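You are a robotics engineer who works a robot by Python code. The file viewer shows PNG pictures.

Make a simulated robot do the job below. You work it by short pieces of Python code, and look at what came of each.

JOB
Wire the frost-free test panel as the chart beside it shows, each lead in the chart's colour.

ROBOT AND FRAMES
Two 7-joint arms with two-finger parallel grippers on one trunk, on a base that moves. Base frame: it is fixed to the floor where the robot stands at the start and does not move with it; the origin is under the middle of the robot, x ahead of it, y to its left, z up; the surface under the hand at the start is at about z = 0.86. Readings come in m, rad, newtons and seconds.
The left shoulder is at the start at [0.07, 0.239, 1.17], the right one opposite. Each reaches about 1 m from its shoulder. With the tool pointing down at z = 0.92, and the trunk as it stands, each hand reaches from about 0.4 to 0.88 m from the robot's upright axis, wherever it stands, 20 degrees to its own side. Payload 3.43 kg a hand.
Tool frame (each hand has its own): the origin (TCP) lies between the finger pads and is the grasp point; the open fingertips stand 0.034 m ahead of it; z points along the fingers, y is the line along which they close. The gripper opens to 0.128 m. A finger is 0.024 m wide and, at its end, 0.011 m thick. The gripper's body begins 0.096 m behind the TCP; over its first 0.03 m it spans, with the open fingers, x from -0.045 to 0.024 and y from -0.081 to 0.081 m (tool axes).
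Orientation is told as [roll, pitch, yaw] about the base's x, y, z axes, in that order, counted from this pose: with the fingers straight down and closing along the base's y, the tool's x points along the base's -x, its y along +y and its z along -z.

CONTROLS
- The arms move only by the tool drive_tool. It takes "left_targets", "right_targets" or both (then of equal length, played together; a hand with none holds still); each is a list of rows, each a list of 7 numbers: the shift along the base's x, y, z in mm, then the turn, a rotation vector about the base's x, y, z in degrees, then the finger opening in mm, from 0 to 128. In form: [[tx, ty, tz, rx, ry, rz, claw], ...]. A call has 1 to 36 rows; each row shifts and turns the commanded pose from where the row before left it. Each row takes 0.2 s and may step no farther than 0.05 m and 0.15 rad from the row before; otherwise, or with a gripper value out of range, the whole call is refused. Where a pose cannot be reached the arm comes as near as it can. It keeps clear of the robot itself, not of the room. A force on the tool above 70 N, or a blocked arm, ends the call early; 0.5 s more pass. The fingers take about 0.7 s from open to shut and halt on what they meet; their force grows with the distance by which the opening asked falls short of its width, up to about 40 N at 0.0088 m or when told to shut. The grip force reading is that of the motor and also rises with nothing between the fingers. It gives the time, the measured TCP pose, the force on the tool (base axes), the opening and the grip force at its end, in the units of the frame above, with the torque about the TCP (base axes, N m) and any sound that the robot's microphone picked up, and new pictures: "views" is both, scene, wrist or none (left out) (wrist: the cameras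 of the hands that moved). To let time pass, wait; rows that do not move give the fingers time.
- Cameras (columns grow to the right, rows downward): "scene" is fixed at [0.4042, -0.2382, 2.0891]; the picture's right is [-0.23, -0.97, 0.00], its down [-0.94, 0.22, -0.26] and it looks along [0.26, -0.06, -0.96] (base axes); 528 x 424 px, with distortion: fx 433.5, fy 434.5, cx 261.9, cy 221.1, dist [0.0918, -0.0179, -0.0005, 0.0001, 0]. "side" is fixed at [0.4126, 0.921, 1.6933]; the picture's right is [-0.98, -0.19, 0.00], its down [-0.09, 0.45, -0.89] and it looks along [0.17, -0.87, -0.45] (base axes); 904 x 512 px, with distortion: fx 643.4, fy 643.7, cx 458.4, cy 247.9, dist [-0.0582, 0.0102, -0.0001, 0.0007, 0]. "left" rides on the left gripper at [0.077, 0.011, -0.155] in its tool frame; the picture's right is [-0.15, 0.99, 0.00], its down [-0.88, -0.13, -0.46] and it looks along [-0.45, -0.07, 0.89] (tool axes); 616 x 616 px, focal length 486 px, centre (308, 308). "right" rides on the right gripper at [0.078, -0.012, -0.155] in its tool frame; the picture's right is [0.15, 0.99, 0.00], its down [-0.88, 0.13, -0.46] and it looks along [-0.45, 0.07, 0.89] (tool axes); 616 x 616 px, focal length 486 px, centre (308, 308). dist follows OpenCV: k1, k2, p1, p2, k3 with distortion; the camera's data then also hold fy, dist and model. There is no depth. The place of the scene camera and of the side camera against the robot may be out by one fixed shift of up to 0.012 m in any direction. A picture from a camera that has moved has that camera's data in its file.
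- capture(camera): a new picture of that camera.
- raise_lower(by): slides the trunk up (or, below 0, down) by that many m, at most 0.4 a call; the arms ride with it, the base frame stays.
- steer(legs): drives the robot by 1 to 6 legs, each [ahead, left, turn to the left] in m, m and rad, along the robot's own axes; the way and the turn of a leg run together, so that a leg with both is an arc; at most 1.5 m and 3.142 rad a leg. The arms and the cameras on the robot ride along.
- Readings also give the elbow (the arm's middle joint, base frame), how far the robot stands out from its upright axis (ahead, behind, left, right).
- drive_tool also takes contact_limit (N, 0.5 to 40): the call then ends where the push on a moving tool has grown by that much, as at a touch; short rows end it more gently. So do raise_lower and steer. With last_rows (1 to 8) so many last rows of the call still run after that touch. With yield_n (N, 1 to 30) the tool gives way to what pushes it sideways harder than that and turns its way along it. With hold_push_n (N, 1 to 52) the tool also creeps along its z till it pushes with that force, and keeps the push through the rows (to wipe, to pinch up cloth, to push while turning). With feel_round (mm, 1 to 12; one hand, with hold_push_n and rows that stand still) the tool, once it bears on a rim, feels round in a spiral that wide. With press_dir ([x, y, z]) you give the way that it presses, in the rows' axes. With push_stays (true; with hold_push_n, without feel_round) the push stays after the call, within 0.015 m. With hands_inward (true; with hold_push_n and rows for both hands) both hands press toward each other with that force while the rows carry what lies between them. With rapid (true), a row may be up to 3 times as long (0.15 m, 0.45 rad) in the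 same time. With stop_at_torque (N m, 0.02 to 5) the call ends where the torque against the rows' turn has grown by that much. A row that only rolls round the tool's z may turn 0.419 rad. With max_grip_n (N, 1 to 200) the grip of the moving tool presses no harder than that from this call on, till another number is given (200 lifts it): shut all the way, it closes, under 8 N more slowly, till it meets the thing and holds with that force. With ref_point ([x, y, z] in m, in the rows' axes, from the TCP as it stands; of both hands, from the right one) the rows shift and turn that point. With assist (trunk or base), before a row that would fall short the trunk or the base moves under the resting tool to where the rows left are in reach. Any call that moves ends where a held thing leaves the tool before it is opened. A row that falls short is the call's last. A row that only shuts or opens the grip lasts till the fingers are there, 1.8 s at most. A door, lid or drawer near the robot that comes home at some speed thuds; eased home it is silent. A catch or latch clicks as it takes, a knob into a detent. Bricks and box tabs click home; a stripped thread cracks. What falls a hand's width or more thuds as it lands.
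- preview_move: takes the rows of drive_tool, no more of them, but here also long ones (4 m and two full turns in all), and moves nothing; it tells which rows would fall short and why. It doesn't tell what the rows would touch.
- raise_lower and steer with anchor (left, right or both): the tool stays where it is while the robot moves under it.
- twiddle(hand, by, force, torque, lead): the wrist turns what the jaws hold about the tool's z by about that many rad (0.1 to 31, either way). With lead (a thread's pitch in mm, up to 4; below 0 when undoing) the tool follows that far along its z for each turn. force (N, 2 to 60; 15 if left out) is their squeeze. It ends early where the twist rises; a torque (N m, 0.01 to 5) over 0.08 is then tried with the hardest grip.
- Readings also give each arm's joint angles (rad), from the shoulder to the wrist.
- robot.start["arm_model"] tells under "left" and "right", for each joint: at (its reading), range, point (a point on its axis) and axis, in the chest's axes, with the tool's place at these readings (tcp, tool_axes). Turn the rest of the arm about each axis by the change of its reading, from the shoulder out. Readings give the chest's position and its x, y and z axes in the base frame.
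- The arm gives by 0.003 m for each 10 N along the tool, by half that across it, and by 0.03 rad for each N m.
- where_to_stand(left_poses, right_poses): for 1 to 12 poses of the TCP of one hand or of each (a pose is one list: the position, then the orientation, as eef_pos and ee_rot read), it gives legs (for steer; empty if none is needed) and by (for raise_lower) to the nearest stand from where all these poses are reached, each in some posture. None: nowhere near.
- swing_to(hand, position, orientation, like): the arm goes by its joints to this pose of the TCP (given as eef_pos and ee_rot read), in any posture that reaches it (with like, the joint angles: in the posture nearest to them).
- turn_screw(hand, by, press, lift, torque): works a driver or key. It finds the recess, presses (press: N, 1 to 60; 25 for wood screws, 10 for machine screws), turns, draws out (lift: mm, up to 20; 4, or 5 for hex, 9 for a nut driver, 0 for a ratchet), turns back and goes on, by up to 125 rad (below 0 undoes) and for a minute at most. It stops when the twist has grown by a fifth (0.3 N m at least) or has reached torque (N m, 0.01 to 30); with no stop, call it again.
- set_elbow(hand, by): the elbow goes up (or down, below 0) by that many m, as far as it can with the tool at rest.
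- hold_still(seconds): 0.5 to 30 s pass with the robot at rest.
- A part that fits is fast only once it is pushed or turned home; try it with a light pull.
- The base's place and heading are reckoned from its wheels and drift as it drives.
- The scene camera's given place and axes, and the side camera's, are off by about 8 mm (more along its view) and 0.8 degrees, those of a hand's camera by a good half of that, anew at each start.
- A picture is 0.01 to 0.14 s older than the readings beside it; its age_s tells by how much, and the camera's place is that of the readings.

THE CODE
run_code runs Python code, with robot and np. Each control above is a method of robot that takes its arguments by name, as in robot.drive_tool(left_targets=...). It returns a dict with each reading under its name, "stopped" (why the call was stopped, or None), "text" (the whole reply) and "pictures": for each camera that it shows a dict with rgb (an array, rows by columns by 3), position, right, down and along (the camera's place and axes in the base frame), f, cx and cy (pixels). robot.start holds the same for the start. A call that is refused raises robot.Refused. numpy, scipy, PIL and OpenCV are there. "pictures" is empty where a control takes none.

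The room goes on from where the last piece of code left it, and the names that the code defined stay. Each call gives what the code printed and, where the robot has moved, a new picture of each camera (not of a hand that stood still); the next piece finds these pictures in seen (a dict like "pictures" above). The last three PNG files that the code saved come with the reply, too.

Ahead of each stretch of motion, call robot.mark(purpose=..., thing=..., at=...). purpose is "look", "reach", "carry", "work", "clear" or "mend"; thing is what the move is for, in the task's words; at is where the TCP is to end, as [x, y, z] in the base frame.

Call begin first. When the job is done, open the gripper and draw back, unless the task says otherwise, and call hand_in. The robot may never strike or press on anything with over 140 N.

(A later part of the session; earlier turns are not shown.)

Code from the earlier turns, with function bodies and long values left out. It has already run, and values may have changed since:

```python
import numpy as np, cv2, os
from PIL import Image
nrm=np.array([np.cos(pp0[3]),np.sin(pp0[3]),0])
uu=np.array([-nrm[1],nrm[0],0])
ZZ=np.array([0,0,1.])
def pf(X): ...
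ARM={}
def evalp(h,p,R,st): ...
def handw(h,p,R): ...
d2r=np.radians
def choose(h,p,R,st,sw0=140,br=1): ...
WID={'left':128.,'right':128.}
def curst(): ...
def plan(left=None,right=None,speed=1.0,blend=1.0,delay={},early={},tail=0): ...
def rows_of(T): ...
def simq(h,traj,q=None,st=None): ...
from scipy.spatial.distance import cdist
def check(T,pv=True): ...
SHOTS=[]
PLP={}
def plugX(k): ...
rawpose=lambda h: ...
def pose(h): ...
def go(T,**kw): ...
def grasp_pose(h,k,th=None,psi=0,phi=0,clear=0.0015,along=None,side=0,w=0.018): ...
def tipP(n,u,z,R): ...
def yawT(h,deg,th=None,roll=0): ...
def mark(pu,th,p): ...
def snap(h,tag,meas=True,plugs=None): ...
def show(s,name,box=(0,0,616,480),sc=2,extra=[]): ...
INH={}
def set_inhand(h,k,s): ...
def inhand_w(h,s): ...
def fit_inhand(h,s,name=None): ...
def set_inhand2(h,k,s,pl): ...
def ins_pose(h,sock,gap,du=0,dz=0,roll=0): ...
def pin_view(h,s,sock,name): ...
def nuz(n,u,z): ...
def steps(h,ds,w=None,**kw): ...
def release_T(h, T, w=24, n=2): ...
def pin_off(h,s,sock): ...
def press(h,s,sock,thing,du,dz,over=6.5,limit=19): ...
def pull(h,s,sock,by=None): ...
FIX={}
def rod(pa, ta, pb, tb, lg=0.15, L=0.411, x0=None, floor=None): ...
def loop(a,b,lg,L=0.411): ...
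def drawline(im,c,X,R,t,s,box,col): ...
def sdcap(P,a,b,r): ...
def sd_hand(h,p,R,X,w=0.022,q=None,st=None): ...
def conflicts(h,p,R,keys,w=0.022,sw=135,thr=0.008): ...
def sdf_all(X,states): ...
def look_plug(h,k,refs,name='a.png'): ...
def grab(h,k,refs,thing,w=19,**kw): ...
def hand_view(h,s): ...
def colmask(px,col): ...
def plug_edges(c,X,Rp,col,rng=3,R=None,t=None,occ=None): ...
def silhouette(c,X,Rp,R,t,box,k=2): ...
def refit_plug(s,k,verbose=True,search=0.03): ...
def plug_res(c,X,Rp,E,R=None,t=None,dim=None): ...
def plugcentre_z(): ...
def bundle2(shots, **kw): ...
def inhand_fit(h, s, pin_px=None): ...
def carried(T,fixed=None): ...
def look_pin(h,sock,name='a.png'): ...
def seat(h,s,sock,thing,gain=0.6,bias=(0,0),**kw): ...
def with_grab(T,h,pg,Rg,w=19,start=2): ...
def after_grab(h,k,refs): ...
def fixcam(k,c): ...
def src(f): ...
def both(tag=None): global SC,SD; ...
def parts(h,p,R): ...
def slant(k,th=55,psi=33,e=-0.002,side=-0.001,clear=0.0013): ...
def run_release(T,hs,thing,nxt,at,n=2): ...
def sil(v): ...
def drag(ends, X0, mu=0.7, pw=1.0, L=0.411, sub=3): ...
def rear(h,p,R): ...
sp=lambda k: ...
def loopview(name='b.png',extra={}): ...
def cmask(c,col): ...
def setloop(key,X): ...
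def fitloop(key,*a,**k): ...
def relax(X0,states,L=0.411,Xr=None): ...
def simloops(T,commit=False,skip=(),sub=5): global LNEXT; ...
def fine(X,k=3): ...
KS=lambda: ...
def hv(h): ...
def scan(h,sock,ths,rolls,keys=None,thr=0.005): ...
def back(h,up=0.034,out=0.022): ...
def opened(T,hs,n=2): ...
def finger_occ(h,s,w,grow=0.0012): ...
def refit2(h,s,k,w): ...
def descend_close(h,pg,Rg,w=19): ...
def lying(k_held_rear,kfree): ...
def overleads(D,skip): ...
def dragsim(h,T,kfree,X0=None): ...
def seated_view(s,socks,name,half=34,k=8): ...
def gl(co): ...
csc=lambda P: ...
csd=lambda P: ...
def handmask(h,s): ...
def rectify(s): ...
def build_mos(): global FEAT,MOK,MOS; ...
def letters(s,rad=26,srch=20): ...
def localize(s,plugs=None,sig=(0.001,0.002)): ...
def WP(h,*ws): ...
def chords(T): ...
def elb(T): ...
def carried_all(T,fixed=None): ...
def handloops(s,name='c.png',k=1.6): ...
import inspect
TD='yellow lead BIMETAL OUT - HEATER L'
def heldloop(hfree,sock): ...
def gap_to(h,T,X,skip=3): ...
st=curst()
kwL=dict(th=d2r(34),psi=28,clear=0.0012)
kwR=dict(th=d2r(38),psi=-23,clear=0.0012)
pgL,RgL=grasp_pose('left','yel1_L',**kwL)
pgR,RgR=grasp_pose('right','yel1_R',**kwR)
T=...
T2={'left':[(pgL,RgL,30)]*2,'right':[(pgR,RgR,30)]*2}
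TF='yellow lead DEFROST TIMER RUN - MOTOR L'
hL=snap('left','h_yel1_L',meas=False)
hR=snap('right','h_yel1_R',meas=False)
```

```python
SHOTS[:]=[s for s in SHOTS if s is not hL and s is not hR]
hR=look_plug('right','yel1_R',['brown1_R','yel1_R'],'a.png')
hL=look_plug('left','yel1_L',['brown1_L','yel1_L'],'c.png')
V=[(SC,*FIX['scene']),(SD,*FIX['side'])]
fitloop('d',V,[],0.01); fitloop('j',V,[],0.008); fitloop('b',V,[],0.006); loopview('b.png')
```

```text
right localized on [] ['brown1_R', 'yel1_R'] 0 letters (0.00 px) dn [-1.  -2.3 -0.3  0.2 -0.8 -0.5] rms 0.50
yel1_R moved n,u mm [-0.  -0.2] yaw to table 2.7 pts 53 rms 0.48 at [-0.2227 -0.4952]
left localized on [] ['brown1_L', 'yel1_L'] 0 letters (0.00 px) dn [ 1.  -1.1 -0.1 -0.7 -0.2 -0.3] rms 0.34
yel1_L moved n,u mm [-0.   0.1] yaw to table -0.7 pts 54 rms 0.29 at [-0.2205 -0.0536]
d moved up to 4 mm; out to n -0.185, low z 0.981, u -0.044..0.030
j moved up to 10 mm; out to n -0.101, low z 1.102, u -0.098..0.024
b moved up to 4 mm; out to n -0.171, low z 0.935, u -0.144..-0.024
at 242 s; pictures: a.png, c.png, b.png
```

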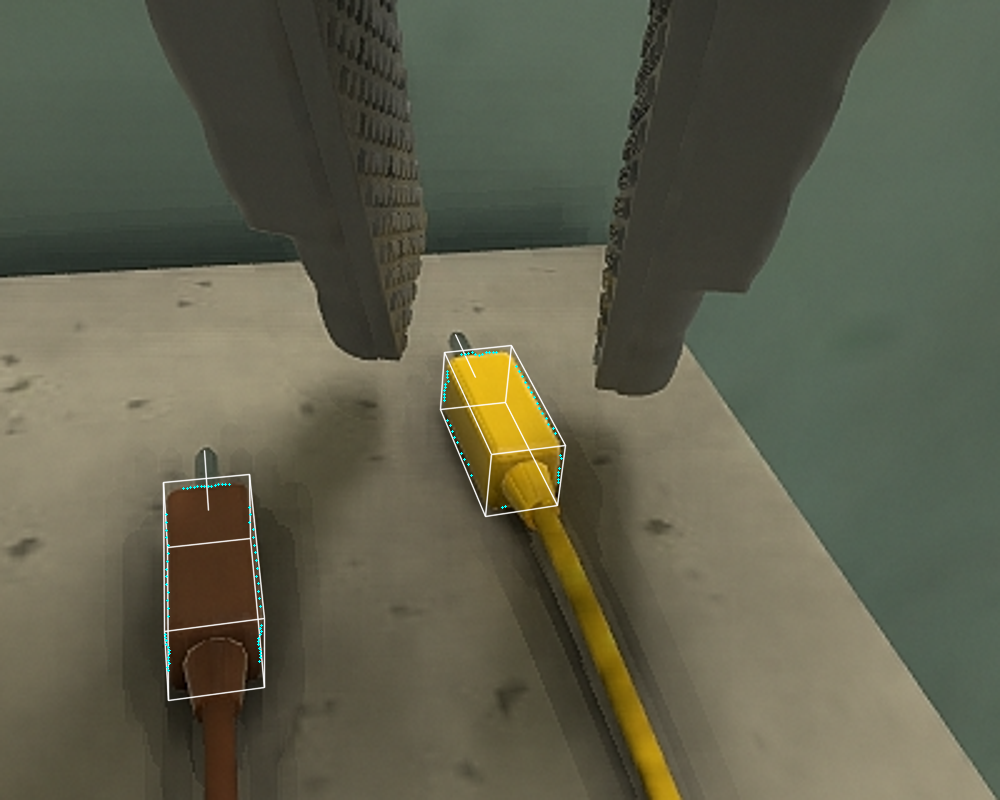

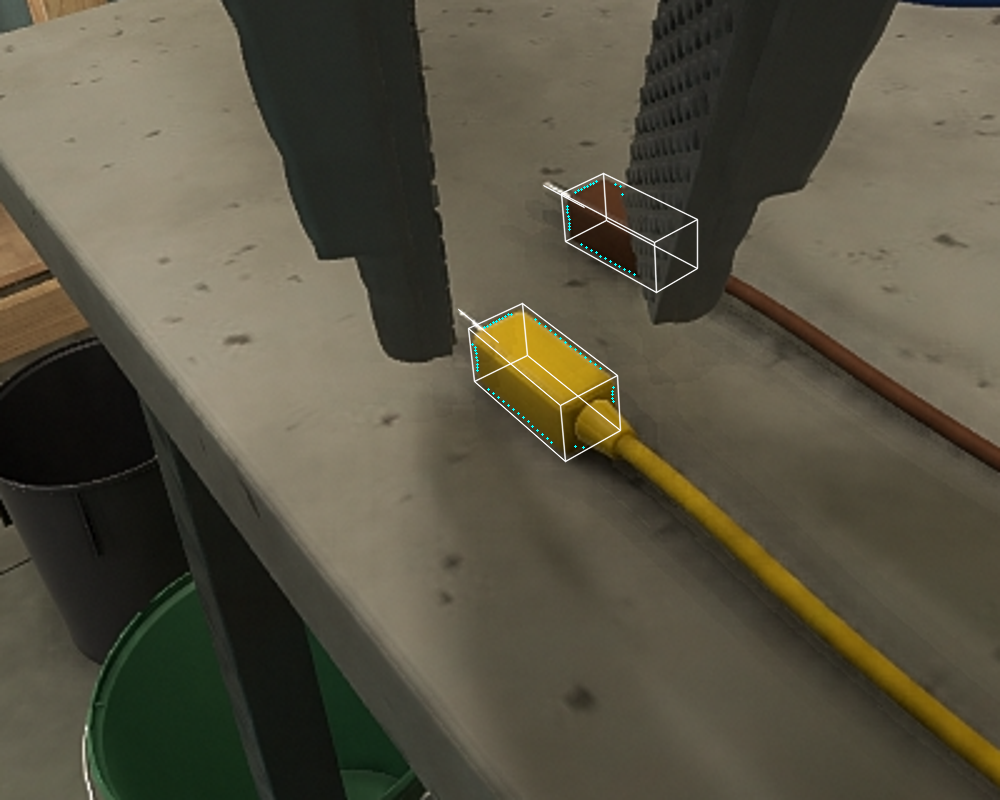

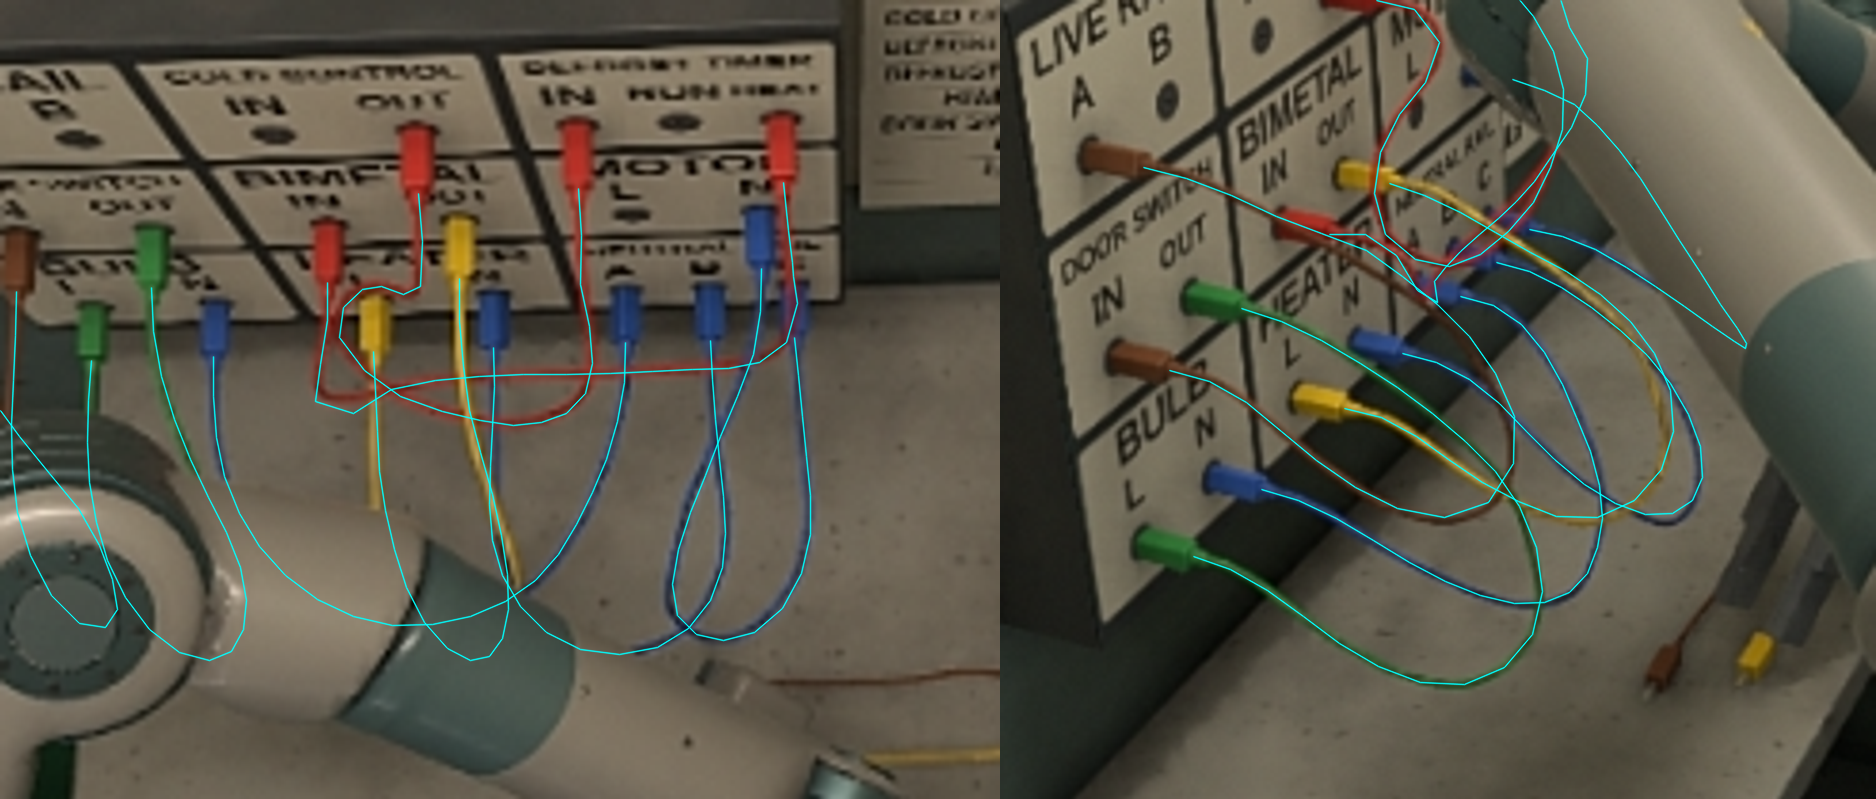

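```python
gR=grab('right','yel1_R',['brown1_R'],TF,w=28,**kwR); inhand_fit('right',gR); hand_view('right',gR,'a.png') if len(inspect.signature(hand_view).parameters)>2 else None
hL2=snap('left','h2_yel1_L',meas=False); hL2['dn']=hL['dn'].copy(); hL2['pe']={}; refit2('left',hL2,'yel1_L',0.031); show(hL2,'c.png',(108,60,508,380),2.5)
```

```text
clear {'panel': 153, 'wall': 164, 'rwall': 69, 'table': 27}
right err mm(n,u,z) [-1.4  1.2  1.5] deg [ 0.11  0.15 -0.1 ]
  > right joints allow a turn about the tool's z of: [3.665, -2.269]
right tip [-0.2227 -0.4951  0.8673] F(n,u,z) [-0.2 -1.1  0.5] w 0.0107 g 39.7 q [ 1.8   0.64 -2.17  1.61 -1.8   1.64 -0.62] el [-0.45  -0.456  1.235]
t 243.6 chest z 1.1695
right localized on [] ['brown1_R'] 0 letters (0.00 px) dn [ 0.2 -0.1  1.2 -0.5  0.   0.1] rms 0.28
in hand right [0.0007 0.     0.0383] 37.868537233992576
right front edge off 5.17 px -> along 1.68 up 1.50 mm
yel1_L refit n,u mm [ 0.2 -0.7] yaw -0.6 pts 27 rms 0.74 at [-0.2202 -0.0543]
at 244 s; pictures: scene, right, side, c.png
```

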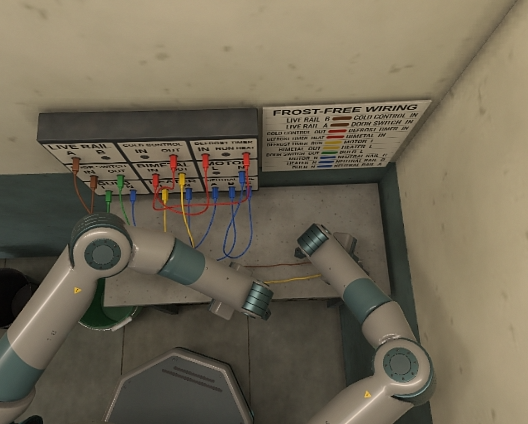

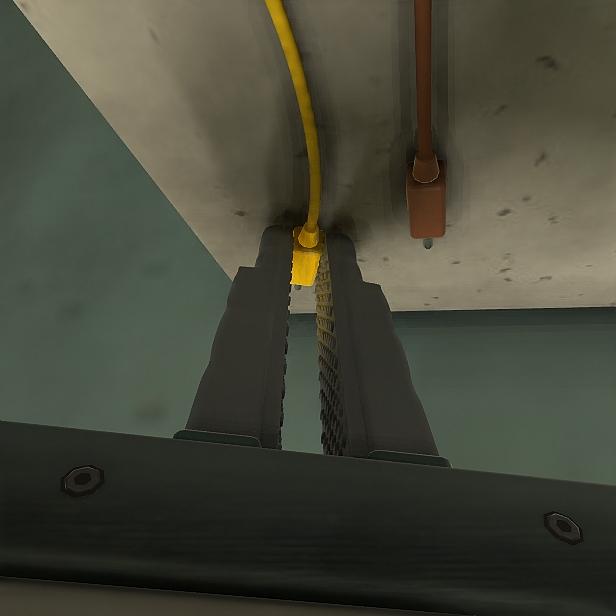

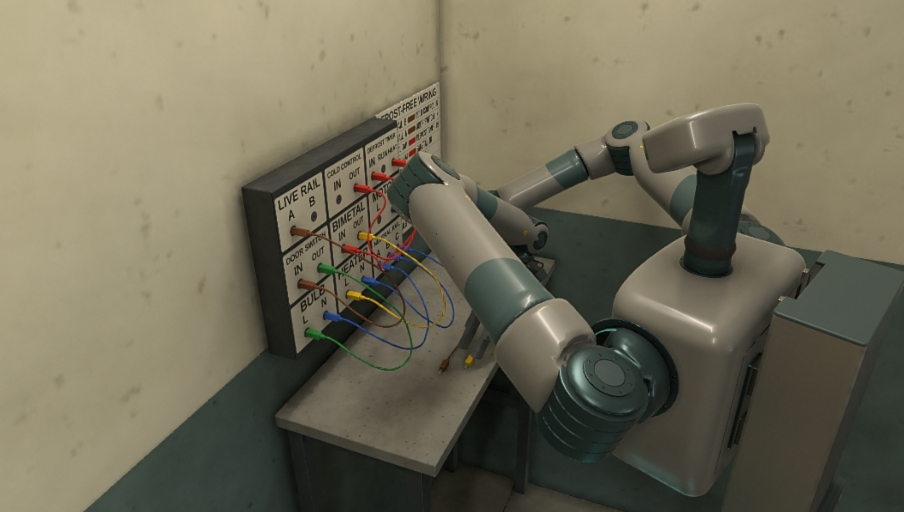

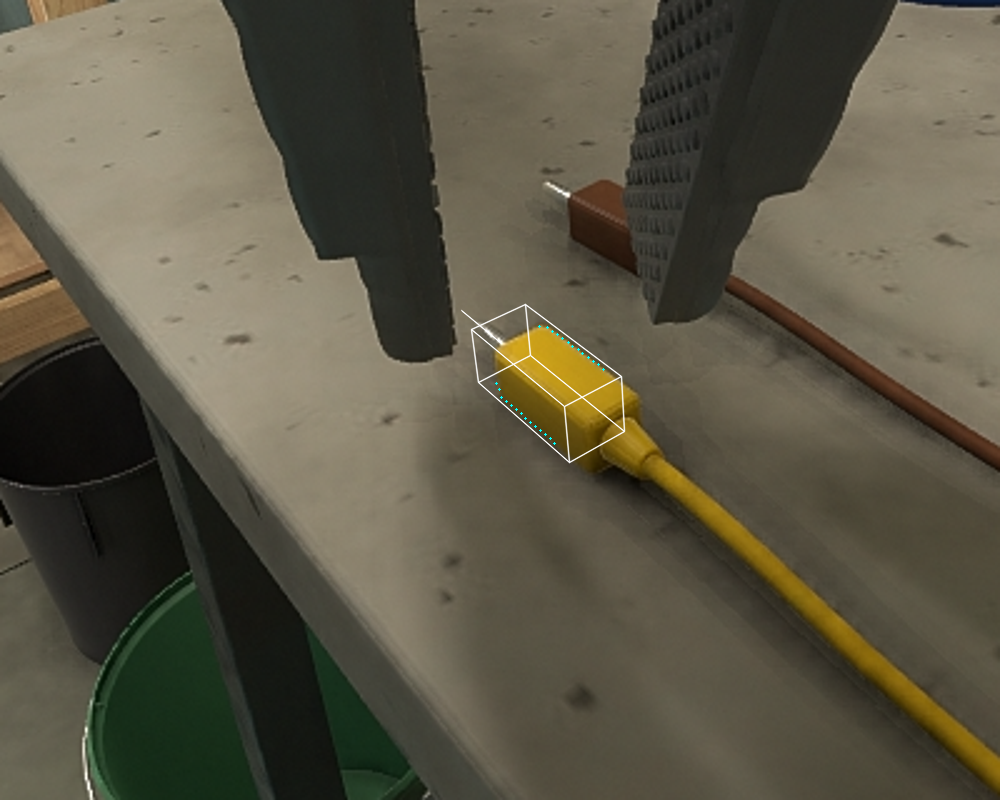

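```python
PLP['yel1_L'][:2]-=0.0055*uu[:2]; refit2('left',hL2,'yel1_L',0.031); refit2('left',hL2,'yel1_L',0.031); show(hL2,'c.png',(208,140,388,300),5)
I=INH['right']; ims=[hand_view('right',gR)]; Xs=I['X'].copy()
ax=I['R'][:,0]; up=np.cross(ax,[0,1,0]); up*=-np.sign(up[2])
for al,u_ in((3.4,0.0),(0,2.6)):
    I['X']=I['X0']+(al*ax+u_*up)/1000; ims.append(hand_view('right',gR))
I['X']=Xs; Image.fromarray(np.hstack(ims)).save('a.png')
```

```text
yel1_L refit n,u mm [-0.1 -0.2] yaw -1.0 pts 52 rms 0.16 at [-0.2203 -0.06  ]
yel1_L refit n,u mm [-0.  0.] yaw -1.1 pts 53 rms 0.32 at [-0.2203 -0.06  ]
at 244 s; pictures: c.png, a.png
```

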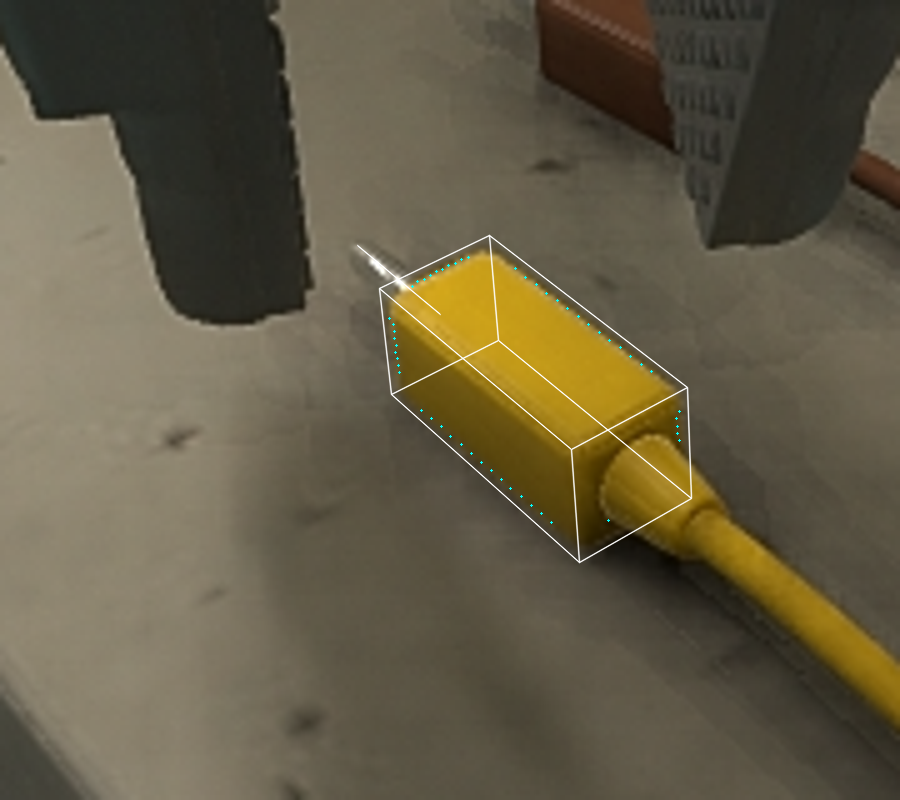

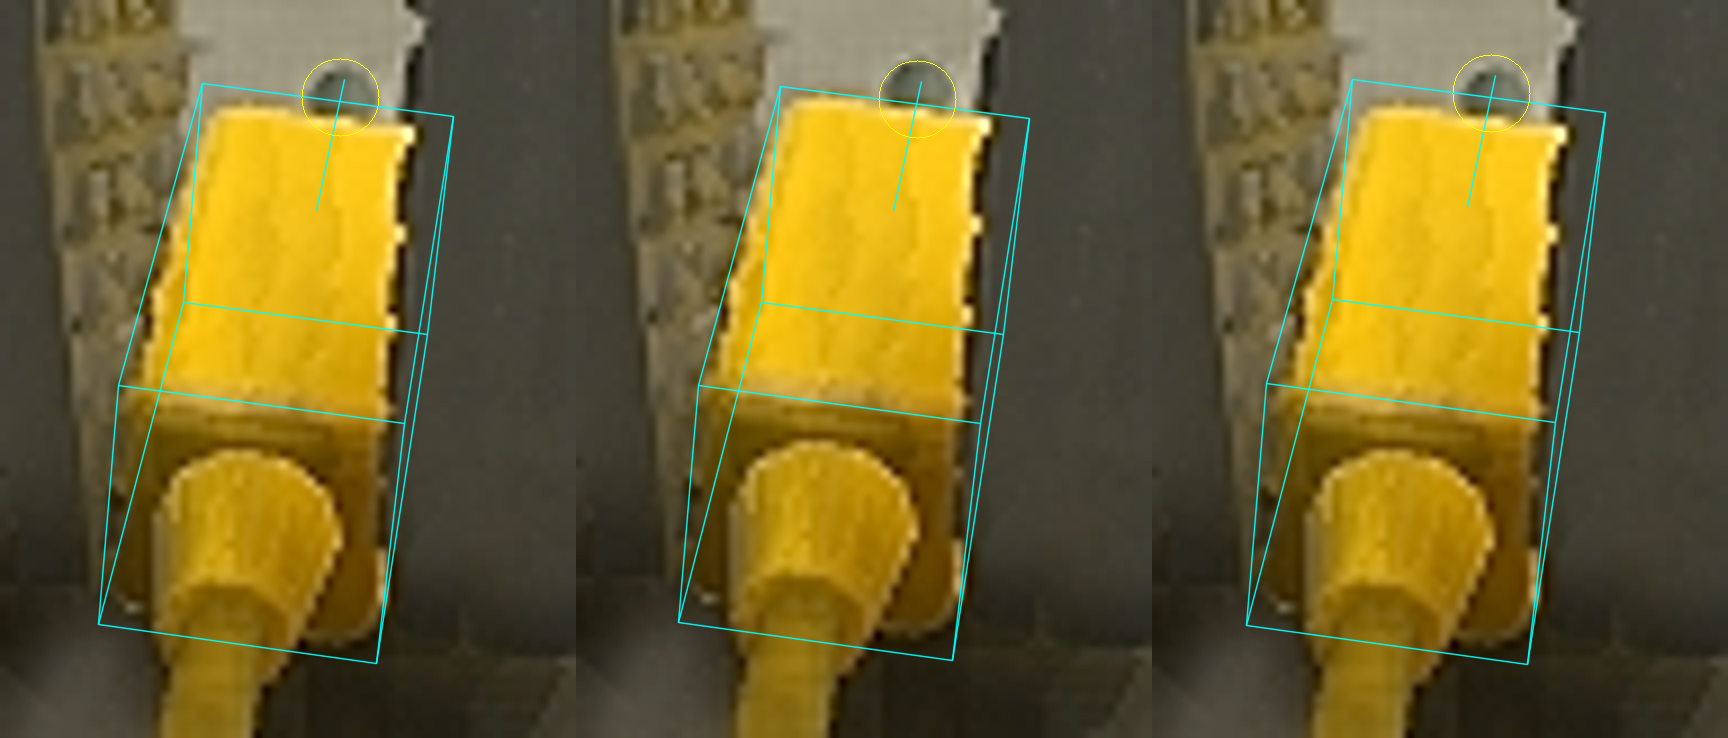

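```python
I=INH['right']; I['X0']=I['X0']+0.003*I['R'][:,0]; inhand_fit('right',gR)
p,R=pose('right'); P=pf(p+0.034*R[:,2]); print(P)
T=plan(right=WP('right',(P[0]+0.002,P[1]+0.017,P[2]+0.035,-104,36,0)),speed=0.5)
check(T,False); print(elb(T)); print(np.linalg.norm(rear('right',*T['right'][0][:2])[0]-(plugX('yel1_L')[0]-0.014*uu)),np.linalg.norm(rear('right',*T['right'][-1][:2])[0]-(plugX('yel1_L')[0]-0.014*uu)))
mark('carry',TF,T['right'][-1][0]); r=go(T)
hL2=snap('left','h3_yel1_L',meas=False); hL2['dn']=hL['dn'].copy(); hL2['pe']={}; refit2('left',hL2,'yel1_L',0.031); show(hL2,'c.png',(208,140,388,300),5)
```

```text
right front edge off 1.79 px -> along 0.58 up 0.53 mm
[-0.223  -0.4928  0.8688]
right rows 4 {'h_table': 29, 'a_rwall': 39} jointmargin 0.37 (j6) qend [ 1.86  0.67 -2.15  1.7  -1.8   1.63 -0.68]
arm-arm min 62 mm at row 4; tips apart max 0.433
[49, 48, 45, 43, 43]
0.4110701024084805 0.3953174649622846
right err mm(n,u,z) [-0.3 -1.3 -0.8] deg [ 0.04  0.18 -0.04]
  > right joints allow a turn about the tool's z of: [3.84, -2.269]
right tip [-0.221  -0.4758  0.9038] F(n,u,z) [ 0.7 -0.2  0.4] w 0.0107 g 40.4 q [ 1.86  0.67 -2.15  1.71 -1.8   1.64 -0.67] el [-0.465 -0.461  1.254]
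t 244.8 chest z 1.1695
yel1_L refit n,u mm [-0.7  4.2] yaw 0.4 pts 27 rms 0.84 at [-0.221  -0.0557]
at 245 s; pictures: scene, right, side, c.png
```

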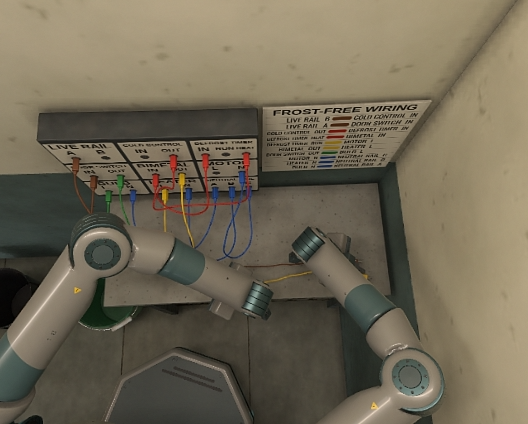

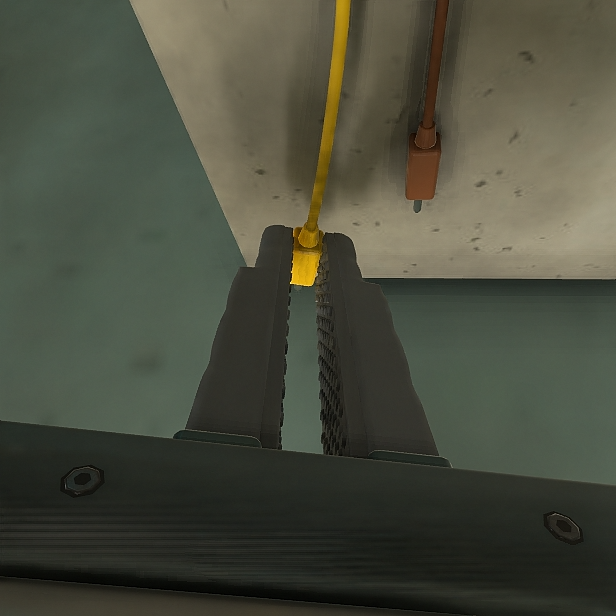

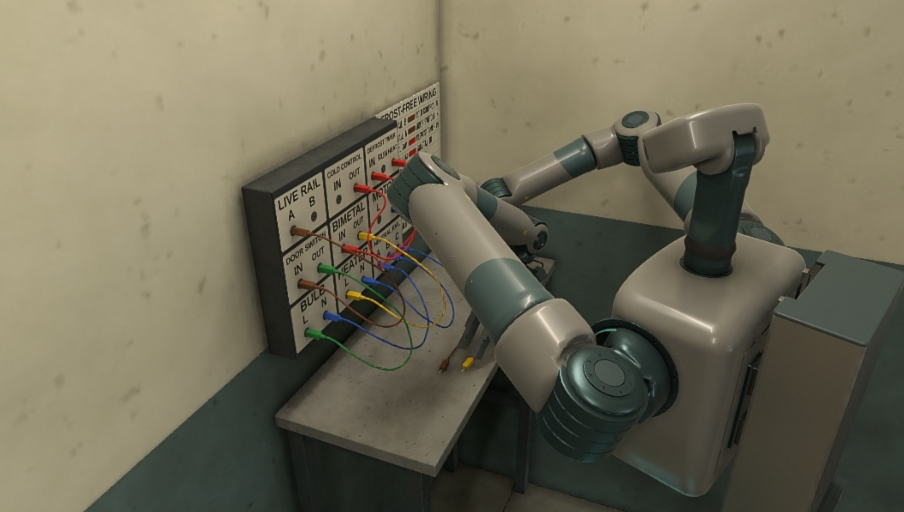

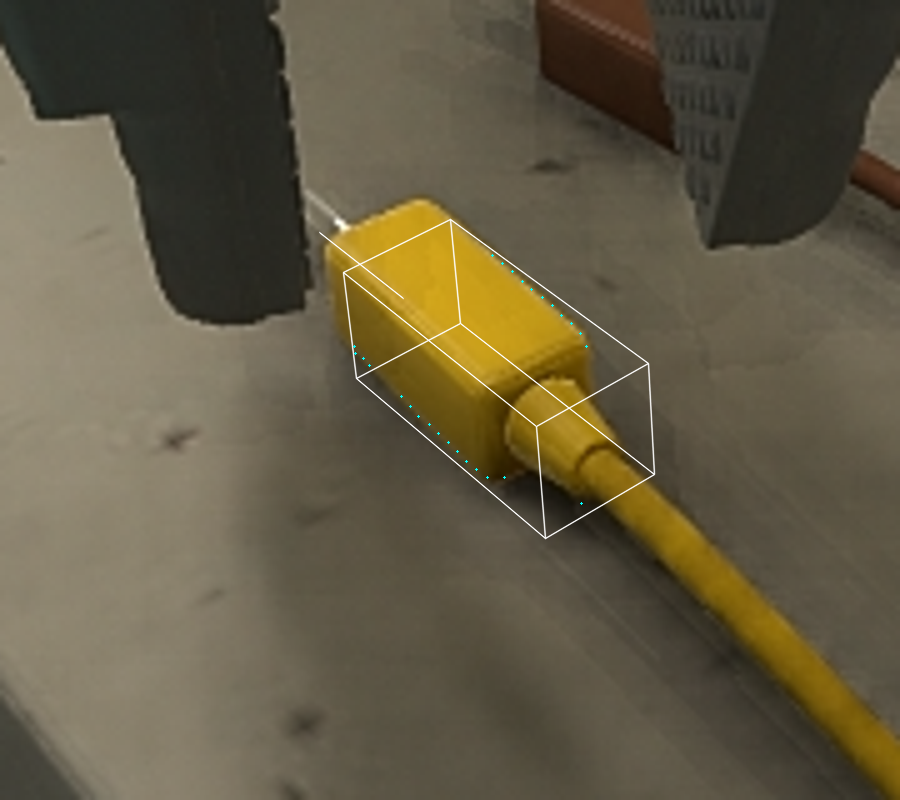

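```python
PLP['yel1_L'][:2]+=0.0055*uu[:2]; refit2('left',hL2,'yel1_L',0.031); refit2('left',hL2,'yel1_L',0.031); show(hL2,'c.png',(208,140,388,300),5)
print(np.linalg.norm(rear('right',*pose('right'))[0]-(plugX('yel1_L')[0]-0.014*uu)))
kwL=dict(th=d2r(34),psi=25,clear=0.0012)
pgL,RgL=grasp_pose('left','yel1_L',**kwL); print(conflicts('left',pgL,RgL,KS(),0.03,thr=0.025))
```

```text
yel1_L refit n,u mm [0.6 1.2] yaw -4.4 pts 54 rms 0.28 at [-0.2204 -0.0491]
yel1_L refit n,u mm [-0.1  0. ] yaw -4.7 pts 54 rms 0.21 at [-0.2205 -0.049 ]
0.406212704280899
c:body21
at 245 s; pictures: c.png
```

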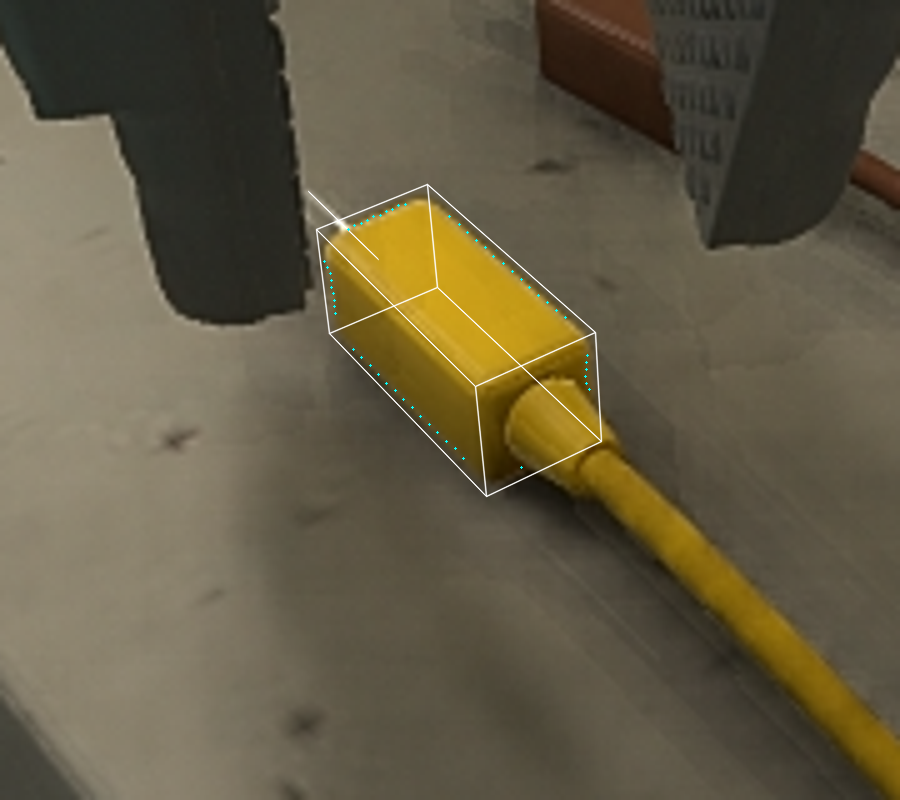

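```python
kwL=dict(th=d2r(34),psi=20,clear=0.0012)
pgL,RgL=grasp_pose('left','yel1_L',**kwL); print(conflicts('left',pgL,RgL,KS(),0.03,thr=0.025))
gL=grab('left','yel1_L',['brown1_L'],TF,w=27,**kwL); inhand_fit('left',gL)
gR2=snap('right','g2_yel1_R',meas=False); localize(gR2,['brown1_R']); inhand_fit('right',gR2)
Image.fromarray(np.hstack([hand_view('left',gL),hand_view('right',gR2)])).save('a.png')
```

```text
c:body14
clear {'panel': 187, 'wall': 242, 'rwall': 317, 'table': 29}
left err mm(n,u,z) [ 0.4 -1.1  0.6] deg [ 0.24  0.18 -0.05]
  > left joints allow a turn about the tool's z of: [2.967, -2.443]
left tip [-0.2206 -0.0496  0.8667] F(n,u,z) [ 0.7 -0.9  6.2] w 0.0109 g 40.2 q [ 1.86 -0.21 -2.11  1.61 -1.25  1.58 -0.  ] el [-0.196  0.092  1.271]
t 246.5 chest z 1.1666
left localized on [] [] 0 letters (0.00 px) dn [0. 0. 0. 0. 0. 0.] rms 0.00
in hand left [0.0008 0.     0.0364] 34.26065128178767
left front edge off 6.11 px -> along 2.14 up 1.74 mm
right localized on [] ['brown1_R'] 0 letters (0.00 px) dn [-1.4 -0.1  1.3 -0.6  0.9 -0.2] rms 0.41
right front edge off 2.36 px -> along 0.77 up 0.70 mm
at 247 s; pictures: scene, left, side, a.png
```

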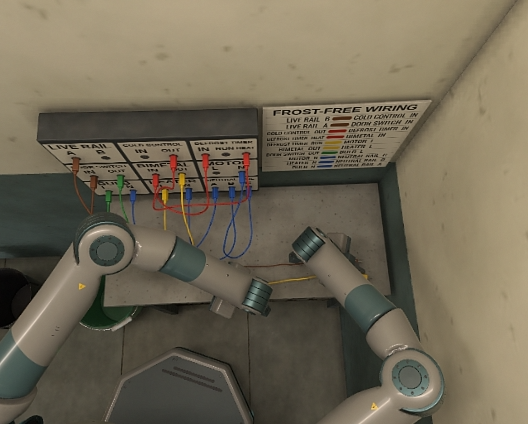

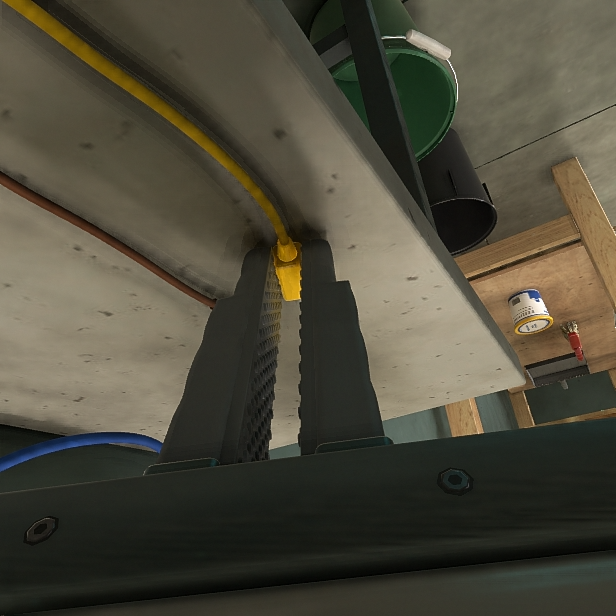

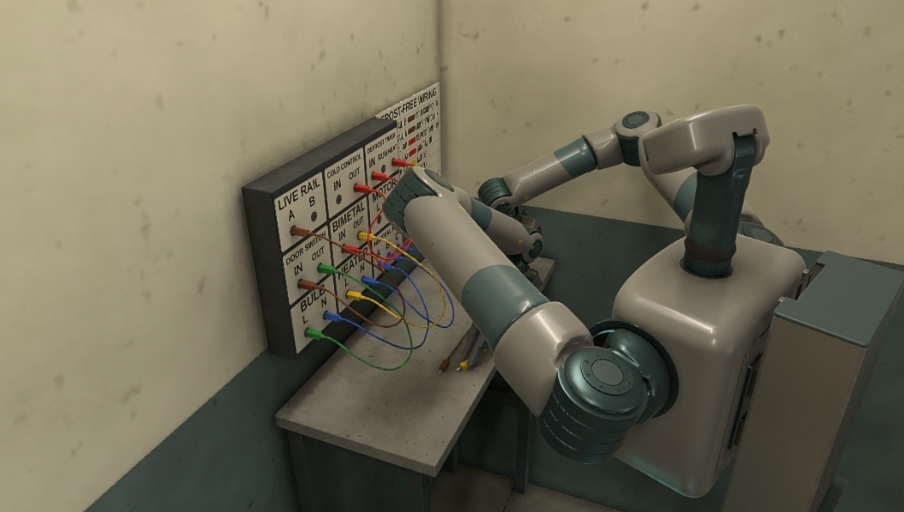

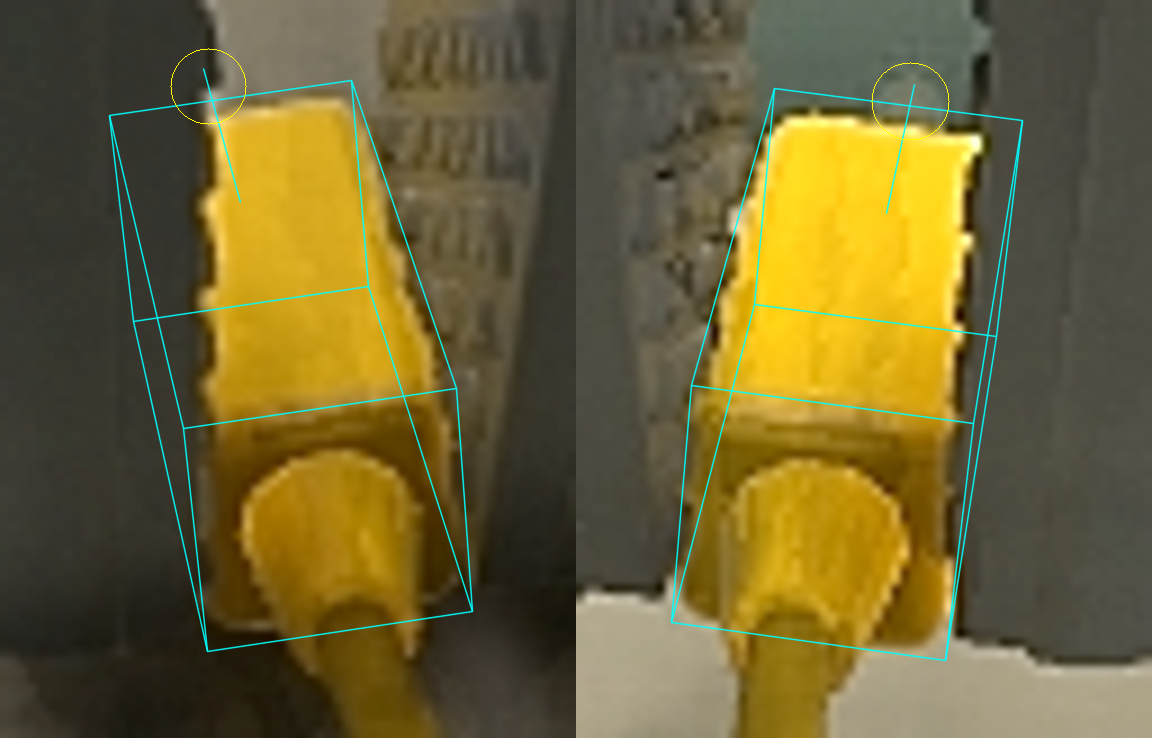

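```python
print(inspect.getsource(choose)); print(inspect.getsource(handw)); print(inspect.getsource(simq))
st=curst()
for roll in (18,22,26,30):
    pC,RC=ins_pose('right','M_L',-0.014,roll=roll); pB,RB=ins_pose('right','M_L',0.006,roll=roll); print(roll,conflicts('right',pB,RB,KS(),0.012,thr=0.02),'|',conflicts('right',pC,RC,KS(),0.012,thr=0.02),'|',conflicts('right',pC,RC,KS(),0.022,thr=0.02))
pB,RB=ins_pose('right','M_L',0.006,roll=22); hr=handw('right',pB,RB)
res=[]
import itertools
for n_,u_,z_,yw,th,ro in itertools.product((-0.2,-0.16,-0.12),(0.0,0.04,0.08),(1.18,1.24),(0,20,40),(26,34),(-15,0)):
    R=yawT('left',yw,th,ro); p=tipP(n_,u_,z_,R); hl=handw('left',p,R); d=(cdist(hl[0],hr[0])-hl[1][:,None]-hr[1][None]).min()
    if d<0.04: continue
    m=evalp('left',p,R,st)[0]
    if m>0.2: res.append((n_,u_,z_,yw,th,ro,round(m,2),int(d*1000),conflicts('left',p,R,KS(),0.012,thr=0.02)))
for x in res: print(x)
```

```text
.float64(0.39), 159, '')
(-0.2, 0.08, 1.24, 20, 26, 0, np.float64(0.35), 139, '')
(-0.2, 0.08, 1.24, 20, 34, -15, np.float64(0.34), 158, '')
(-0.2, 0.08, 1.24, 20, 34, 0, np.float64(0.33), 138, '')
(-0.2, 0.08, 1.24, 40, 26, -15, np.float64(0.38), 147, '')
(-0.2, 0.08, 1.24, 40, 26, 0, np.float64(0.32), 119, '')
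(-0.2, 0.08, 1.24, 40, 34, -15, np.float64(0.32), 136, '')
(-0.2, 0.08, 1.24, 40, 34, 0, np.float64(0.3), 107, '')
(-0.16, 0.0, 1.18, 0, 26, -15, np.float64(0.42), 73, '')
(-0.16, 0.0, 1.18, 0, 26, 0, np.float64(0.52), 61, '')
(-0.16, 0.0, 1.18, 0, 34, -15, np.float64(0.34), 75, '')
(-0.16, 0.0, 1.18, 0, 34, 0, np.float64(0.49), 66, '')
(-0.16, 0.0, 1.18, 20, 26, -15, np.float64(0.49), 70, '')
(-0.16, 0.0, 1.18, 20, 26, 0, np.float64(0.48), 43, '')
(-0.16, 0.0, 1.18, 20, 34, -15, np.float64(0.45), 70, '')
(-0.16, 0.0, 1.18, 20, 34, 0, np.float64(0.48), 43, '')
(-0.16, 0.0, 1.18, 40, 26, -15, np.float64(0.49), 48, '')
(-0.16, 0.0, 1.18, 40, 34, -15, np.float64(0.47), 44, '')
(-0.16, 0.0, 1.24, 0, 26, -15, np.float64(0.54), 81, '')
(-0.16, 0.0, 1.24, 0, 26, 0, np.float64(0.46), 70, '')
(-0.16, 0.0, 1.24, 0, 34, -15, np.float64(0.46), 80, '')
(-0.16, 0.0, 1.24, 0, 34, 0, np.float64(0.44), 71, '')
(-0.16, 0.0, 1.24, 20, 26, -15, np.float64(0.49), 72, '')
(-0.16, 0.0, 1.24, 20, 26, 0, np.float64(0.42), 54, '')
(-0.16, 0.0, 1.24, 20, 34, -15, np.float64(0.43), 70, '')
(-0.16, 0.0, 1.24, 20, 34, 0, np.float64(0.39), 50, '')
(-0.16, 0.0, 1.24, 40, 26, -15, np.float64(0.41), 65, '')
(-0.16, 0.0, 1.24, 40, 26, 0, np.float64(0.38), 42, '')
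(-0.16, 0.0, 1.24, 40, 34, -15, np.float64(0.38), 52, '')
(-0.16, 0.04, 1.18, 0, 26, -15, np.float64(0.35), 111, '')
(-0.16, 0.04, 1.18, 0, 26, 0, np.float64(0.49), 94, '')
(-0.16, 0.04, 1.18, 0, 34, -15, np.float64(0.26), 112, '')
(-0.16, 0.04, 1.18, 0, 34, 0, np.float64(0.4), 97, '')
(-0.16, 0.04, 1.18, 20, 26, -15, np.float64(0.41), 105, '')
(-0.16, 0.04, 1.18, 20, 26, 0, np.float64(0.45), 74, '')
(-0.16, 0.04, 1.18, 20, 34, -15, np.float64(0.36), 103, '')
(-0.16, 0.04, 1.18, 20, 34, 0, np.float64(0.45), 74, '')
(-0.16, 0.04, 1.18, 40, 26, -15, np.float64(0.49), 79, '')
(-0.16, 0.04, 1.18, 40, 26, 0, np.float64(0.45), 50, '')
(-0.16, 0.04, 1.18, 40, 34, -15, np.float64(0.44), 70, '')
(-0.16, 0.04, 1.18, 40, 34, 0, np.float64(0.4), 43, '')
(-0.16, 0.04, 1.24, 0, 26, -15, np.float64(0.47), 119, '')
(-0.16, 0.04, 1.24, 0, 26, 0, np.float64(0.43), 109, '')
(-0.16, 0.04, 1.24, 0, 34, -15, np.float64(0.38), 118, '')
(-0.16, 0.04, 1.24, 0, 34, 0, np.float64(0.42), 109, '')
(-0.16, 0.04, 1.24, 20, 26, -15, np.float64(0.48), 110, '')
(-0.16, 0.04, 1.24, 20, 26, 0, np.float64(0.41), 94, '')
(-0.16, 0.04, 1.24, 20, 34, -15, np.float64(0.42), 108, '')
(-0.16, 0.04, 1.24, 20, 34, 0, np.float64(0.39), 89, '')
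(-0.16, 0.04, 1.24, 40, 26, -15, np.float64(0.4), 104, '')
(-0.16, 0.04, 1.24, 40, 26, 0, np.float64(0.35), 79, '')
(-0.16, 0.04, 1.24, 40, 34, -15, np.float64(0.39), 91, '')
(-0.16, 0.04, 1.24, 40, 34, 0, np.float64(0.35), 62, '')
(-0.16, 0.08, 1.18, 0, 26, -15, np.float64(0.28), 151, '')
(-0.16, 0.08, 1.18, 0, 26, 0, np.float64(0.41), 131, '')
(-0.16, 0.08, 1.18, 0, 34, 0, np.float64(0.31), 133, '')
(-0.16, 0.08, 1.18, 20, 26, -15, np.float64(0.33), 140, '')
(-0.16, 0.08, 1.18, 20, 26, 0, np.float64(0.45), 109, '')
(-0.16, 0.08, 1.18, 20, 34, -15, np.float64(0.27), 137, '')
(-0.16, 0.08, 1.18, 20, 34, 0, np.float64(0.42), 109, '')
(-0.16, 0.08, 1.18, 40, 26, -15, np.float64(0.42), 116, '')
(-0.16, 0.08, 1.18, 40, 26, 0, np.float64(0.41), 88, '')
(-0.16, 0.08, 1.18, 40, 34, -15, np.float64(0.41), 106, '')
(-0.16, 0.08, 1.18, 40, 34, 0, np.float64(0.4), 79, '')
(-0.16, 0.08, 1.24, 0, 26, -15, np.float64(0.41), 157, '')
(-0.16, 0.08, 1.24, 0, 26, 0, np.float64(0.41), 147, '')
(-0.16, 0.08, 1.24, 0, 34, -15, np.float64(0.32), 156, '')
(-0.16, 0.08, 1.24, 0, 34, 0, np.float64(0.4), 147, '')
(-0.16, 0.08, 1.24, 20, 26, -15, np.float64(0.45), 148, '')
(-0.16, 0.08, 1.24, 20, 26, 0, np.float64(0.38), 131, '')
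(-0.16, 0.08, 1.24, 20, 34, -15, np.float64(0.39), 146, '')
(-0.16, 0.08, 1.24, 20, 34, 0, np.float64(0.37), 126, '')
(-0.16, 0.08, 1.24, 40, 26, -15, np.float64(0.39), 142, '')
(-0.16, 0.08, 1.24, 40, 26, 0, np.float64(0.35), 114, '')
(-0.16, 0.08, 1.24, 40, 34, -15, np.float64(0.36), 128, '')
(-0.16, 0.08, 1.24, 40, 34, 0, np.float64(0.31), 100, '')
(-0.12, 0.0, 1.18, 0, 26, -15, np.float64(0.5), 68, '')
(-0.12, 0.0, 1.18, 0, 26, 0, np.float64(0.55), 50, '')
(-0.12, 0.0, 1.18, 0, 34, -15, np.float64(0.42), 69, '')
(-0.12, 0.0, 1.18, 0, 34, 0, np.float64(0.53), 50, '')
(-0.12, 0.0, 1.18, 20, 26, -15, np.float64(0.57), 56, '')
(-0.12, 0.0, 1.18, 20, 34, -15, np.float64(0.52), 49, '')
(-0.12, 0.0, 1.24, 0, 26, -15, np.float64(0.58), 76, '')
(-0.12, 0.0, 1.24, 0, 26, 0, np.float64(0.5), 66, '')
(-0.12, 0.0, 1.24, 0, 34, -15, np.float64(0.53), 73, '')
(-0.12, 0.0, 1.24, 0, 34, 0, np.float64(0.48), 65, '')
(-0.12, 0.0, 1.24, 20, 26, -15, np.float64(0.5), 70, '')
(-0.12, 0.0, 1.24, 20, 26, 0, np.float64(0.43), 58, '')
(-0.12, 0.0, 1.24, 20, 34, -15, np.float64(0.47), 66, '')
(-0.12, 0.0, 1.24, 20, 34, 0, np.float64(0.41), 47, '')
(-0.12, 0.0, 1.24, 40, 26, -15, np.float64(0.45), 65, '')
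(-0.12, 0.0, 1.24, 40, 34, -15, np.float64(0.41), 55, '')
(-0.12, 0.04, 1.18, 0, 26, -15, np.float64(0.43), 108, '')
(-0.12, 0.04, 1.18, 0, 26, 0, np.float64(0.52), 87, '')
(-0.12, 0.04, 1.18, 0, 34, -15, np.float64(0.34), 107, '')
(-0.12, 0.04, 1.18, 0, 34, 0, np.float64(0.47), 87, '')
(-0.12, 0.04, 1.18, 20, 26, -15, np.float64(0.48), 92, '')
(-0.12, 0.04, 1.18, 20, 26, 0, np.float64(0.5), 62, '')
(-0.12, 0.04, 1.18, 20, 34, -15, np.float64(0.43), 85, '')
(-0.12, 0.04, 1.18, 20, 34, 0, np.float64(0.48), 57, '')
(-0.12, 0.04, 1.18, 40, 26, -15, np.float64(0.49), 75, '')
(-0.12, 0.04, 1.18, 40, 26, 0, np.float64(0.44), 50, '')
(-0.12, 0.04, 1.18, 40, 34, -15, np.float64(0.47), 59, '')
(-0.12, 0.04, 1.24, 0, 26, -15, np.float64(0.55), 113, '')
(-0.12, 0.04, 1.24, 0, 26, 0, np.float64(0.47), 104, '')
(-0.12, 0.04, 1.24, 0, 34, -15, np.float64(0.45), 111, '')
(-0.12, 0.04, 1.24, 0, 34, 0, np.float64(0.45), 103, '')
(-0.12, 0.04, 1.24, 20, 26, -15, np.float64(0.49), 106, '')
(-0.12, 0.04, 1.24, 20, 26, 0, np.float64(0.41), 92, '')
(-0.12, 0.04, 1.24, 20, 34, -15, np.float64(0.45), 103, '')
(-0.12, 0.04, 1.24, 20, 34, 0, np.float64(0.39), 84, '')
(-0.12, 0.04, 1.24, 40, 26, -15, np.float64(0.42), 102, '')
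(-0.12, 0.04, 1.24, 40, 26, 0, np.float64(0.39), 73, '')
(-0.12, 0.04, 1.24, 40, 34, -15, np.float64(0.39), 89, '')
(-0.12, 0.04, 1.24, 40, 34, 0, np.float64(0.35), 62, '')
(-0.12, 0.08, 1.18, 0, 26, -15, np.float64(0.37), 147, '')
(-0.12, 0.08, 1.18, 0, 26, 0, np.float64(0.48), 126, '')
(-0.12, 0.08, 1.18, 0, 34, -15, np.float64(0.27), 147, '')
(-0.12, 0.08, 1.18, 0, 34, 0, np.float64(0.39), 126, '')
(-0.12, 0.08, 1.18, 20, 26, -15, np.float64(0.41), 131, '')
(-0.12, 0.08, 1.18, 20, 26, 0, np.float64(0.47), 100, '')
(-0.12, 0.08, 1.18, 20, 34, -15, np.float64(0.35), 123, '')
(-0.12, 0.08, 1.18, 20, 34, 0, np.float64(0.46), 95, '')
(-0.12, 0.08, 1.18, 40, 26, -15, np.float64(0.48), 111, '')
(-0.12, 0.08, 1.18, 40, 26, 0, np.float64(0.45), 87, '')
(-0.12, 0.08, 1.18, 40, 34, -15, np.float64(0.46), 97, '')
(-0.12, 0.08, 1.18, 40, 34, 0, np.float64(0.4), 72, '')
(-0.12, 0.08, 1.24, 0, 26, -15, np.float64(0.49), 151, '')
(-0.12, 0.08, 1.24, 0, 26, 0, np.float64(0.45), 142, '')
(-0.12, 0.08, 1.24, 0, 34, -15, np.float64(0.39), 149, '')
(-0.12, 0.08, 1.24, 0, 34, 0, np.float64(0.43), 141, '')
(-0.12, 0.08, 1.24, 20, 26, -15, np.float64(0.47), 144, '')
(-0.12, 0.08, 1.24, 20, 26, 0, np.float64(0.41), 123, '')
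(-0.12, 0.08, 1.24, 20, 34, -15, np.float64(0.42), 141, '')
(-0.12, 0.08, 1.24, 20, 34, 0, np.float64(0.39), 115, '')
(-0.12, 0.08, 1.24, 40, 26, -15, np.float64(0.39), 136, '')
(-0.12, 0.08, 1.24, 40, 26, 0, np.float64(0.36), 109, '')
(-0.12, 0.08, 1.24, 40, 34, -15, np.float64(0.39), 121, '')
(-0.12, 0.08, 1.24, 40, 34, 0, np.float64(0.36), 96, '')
at 247 s; pictures: none, as the robot has not moved
```

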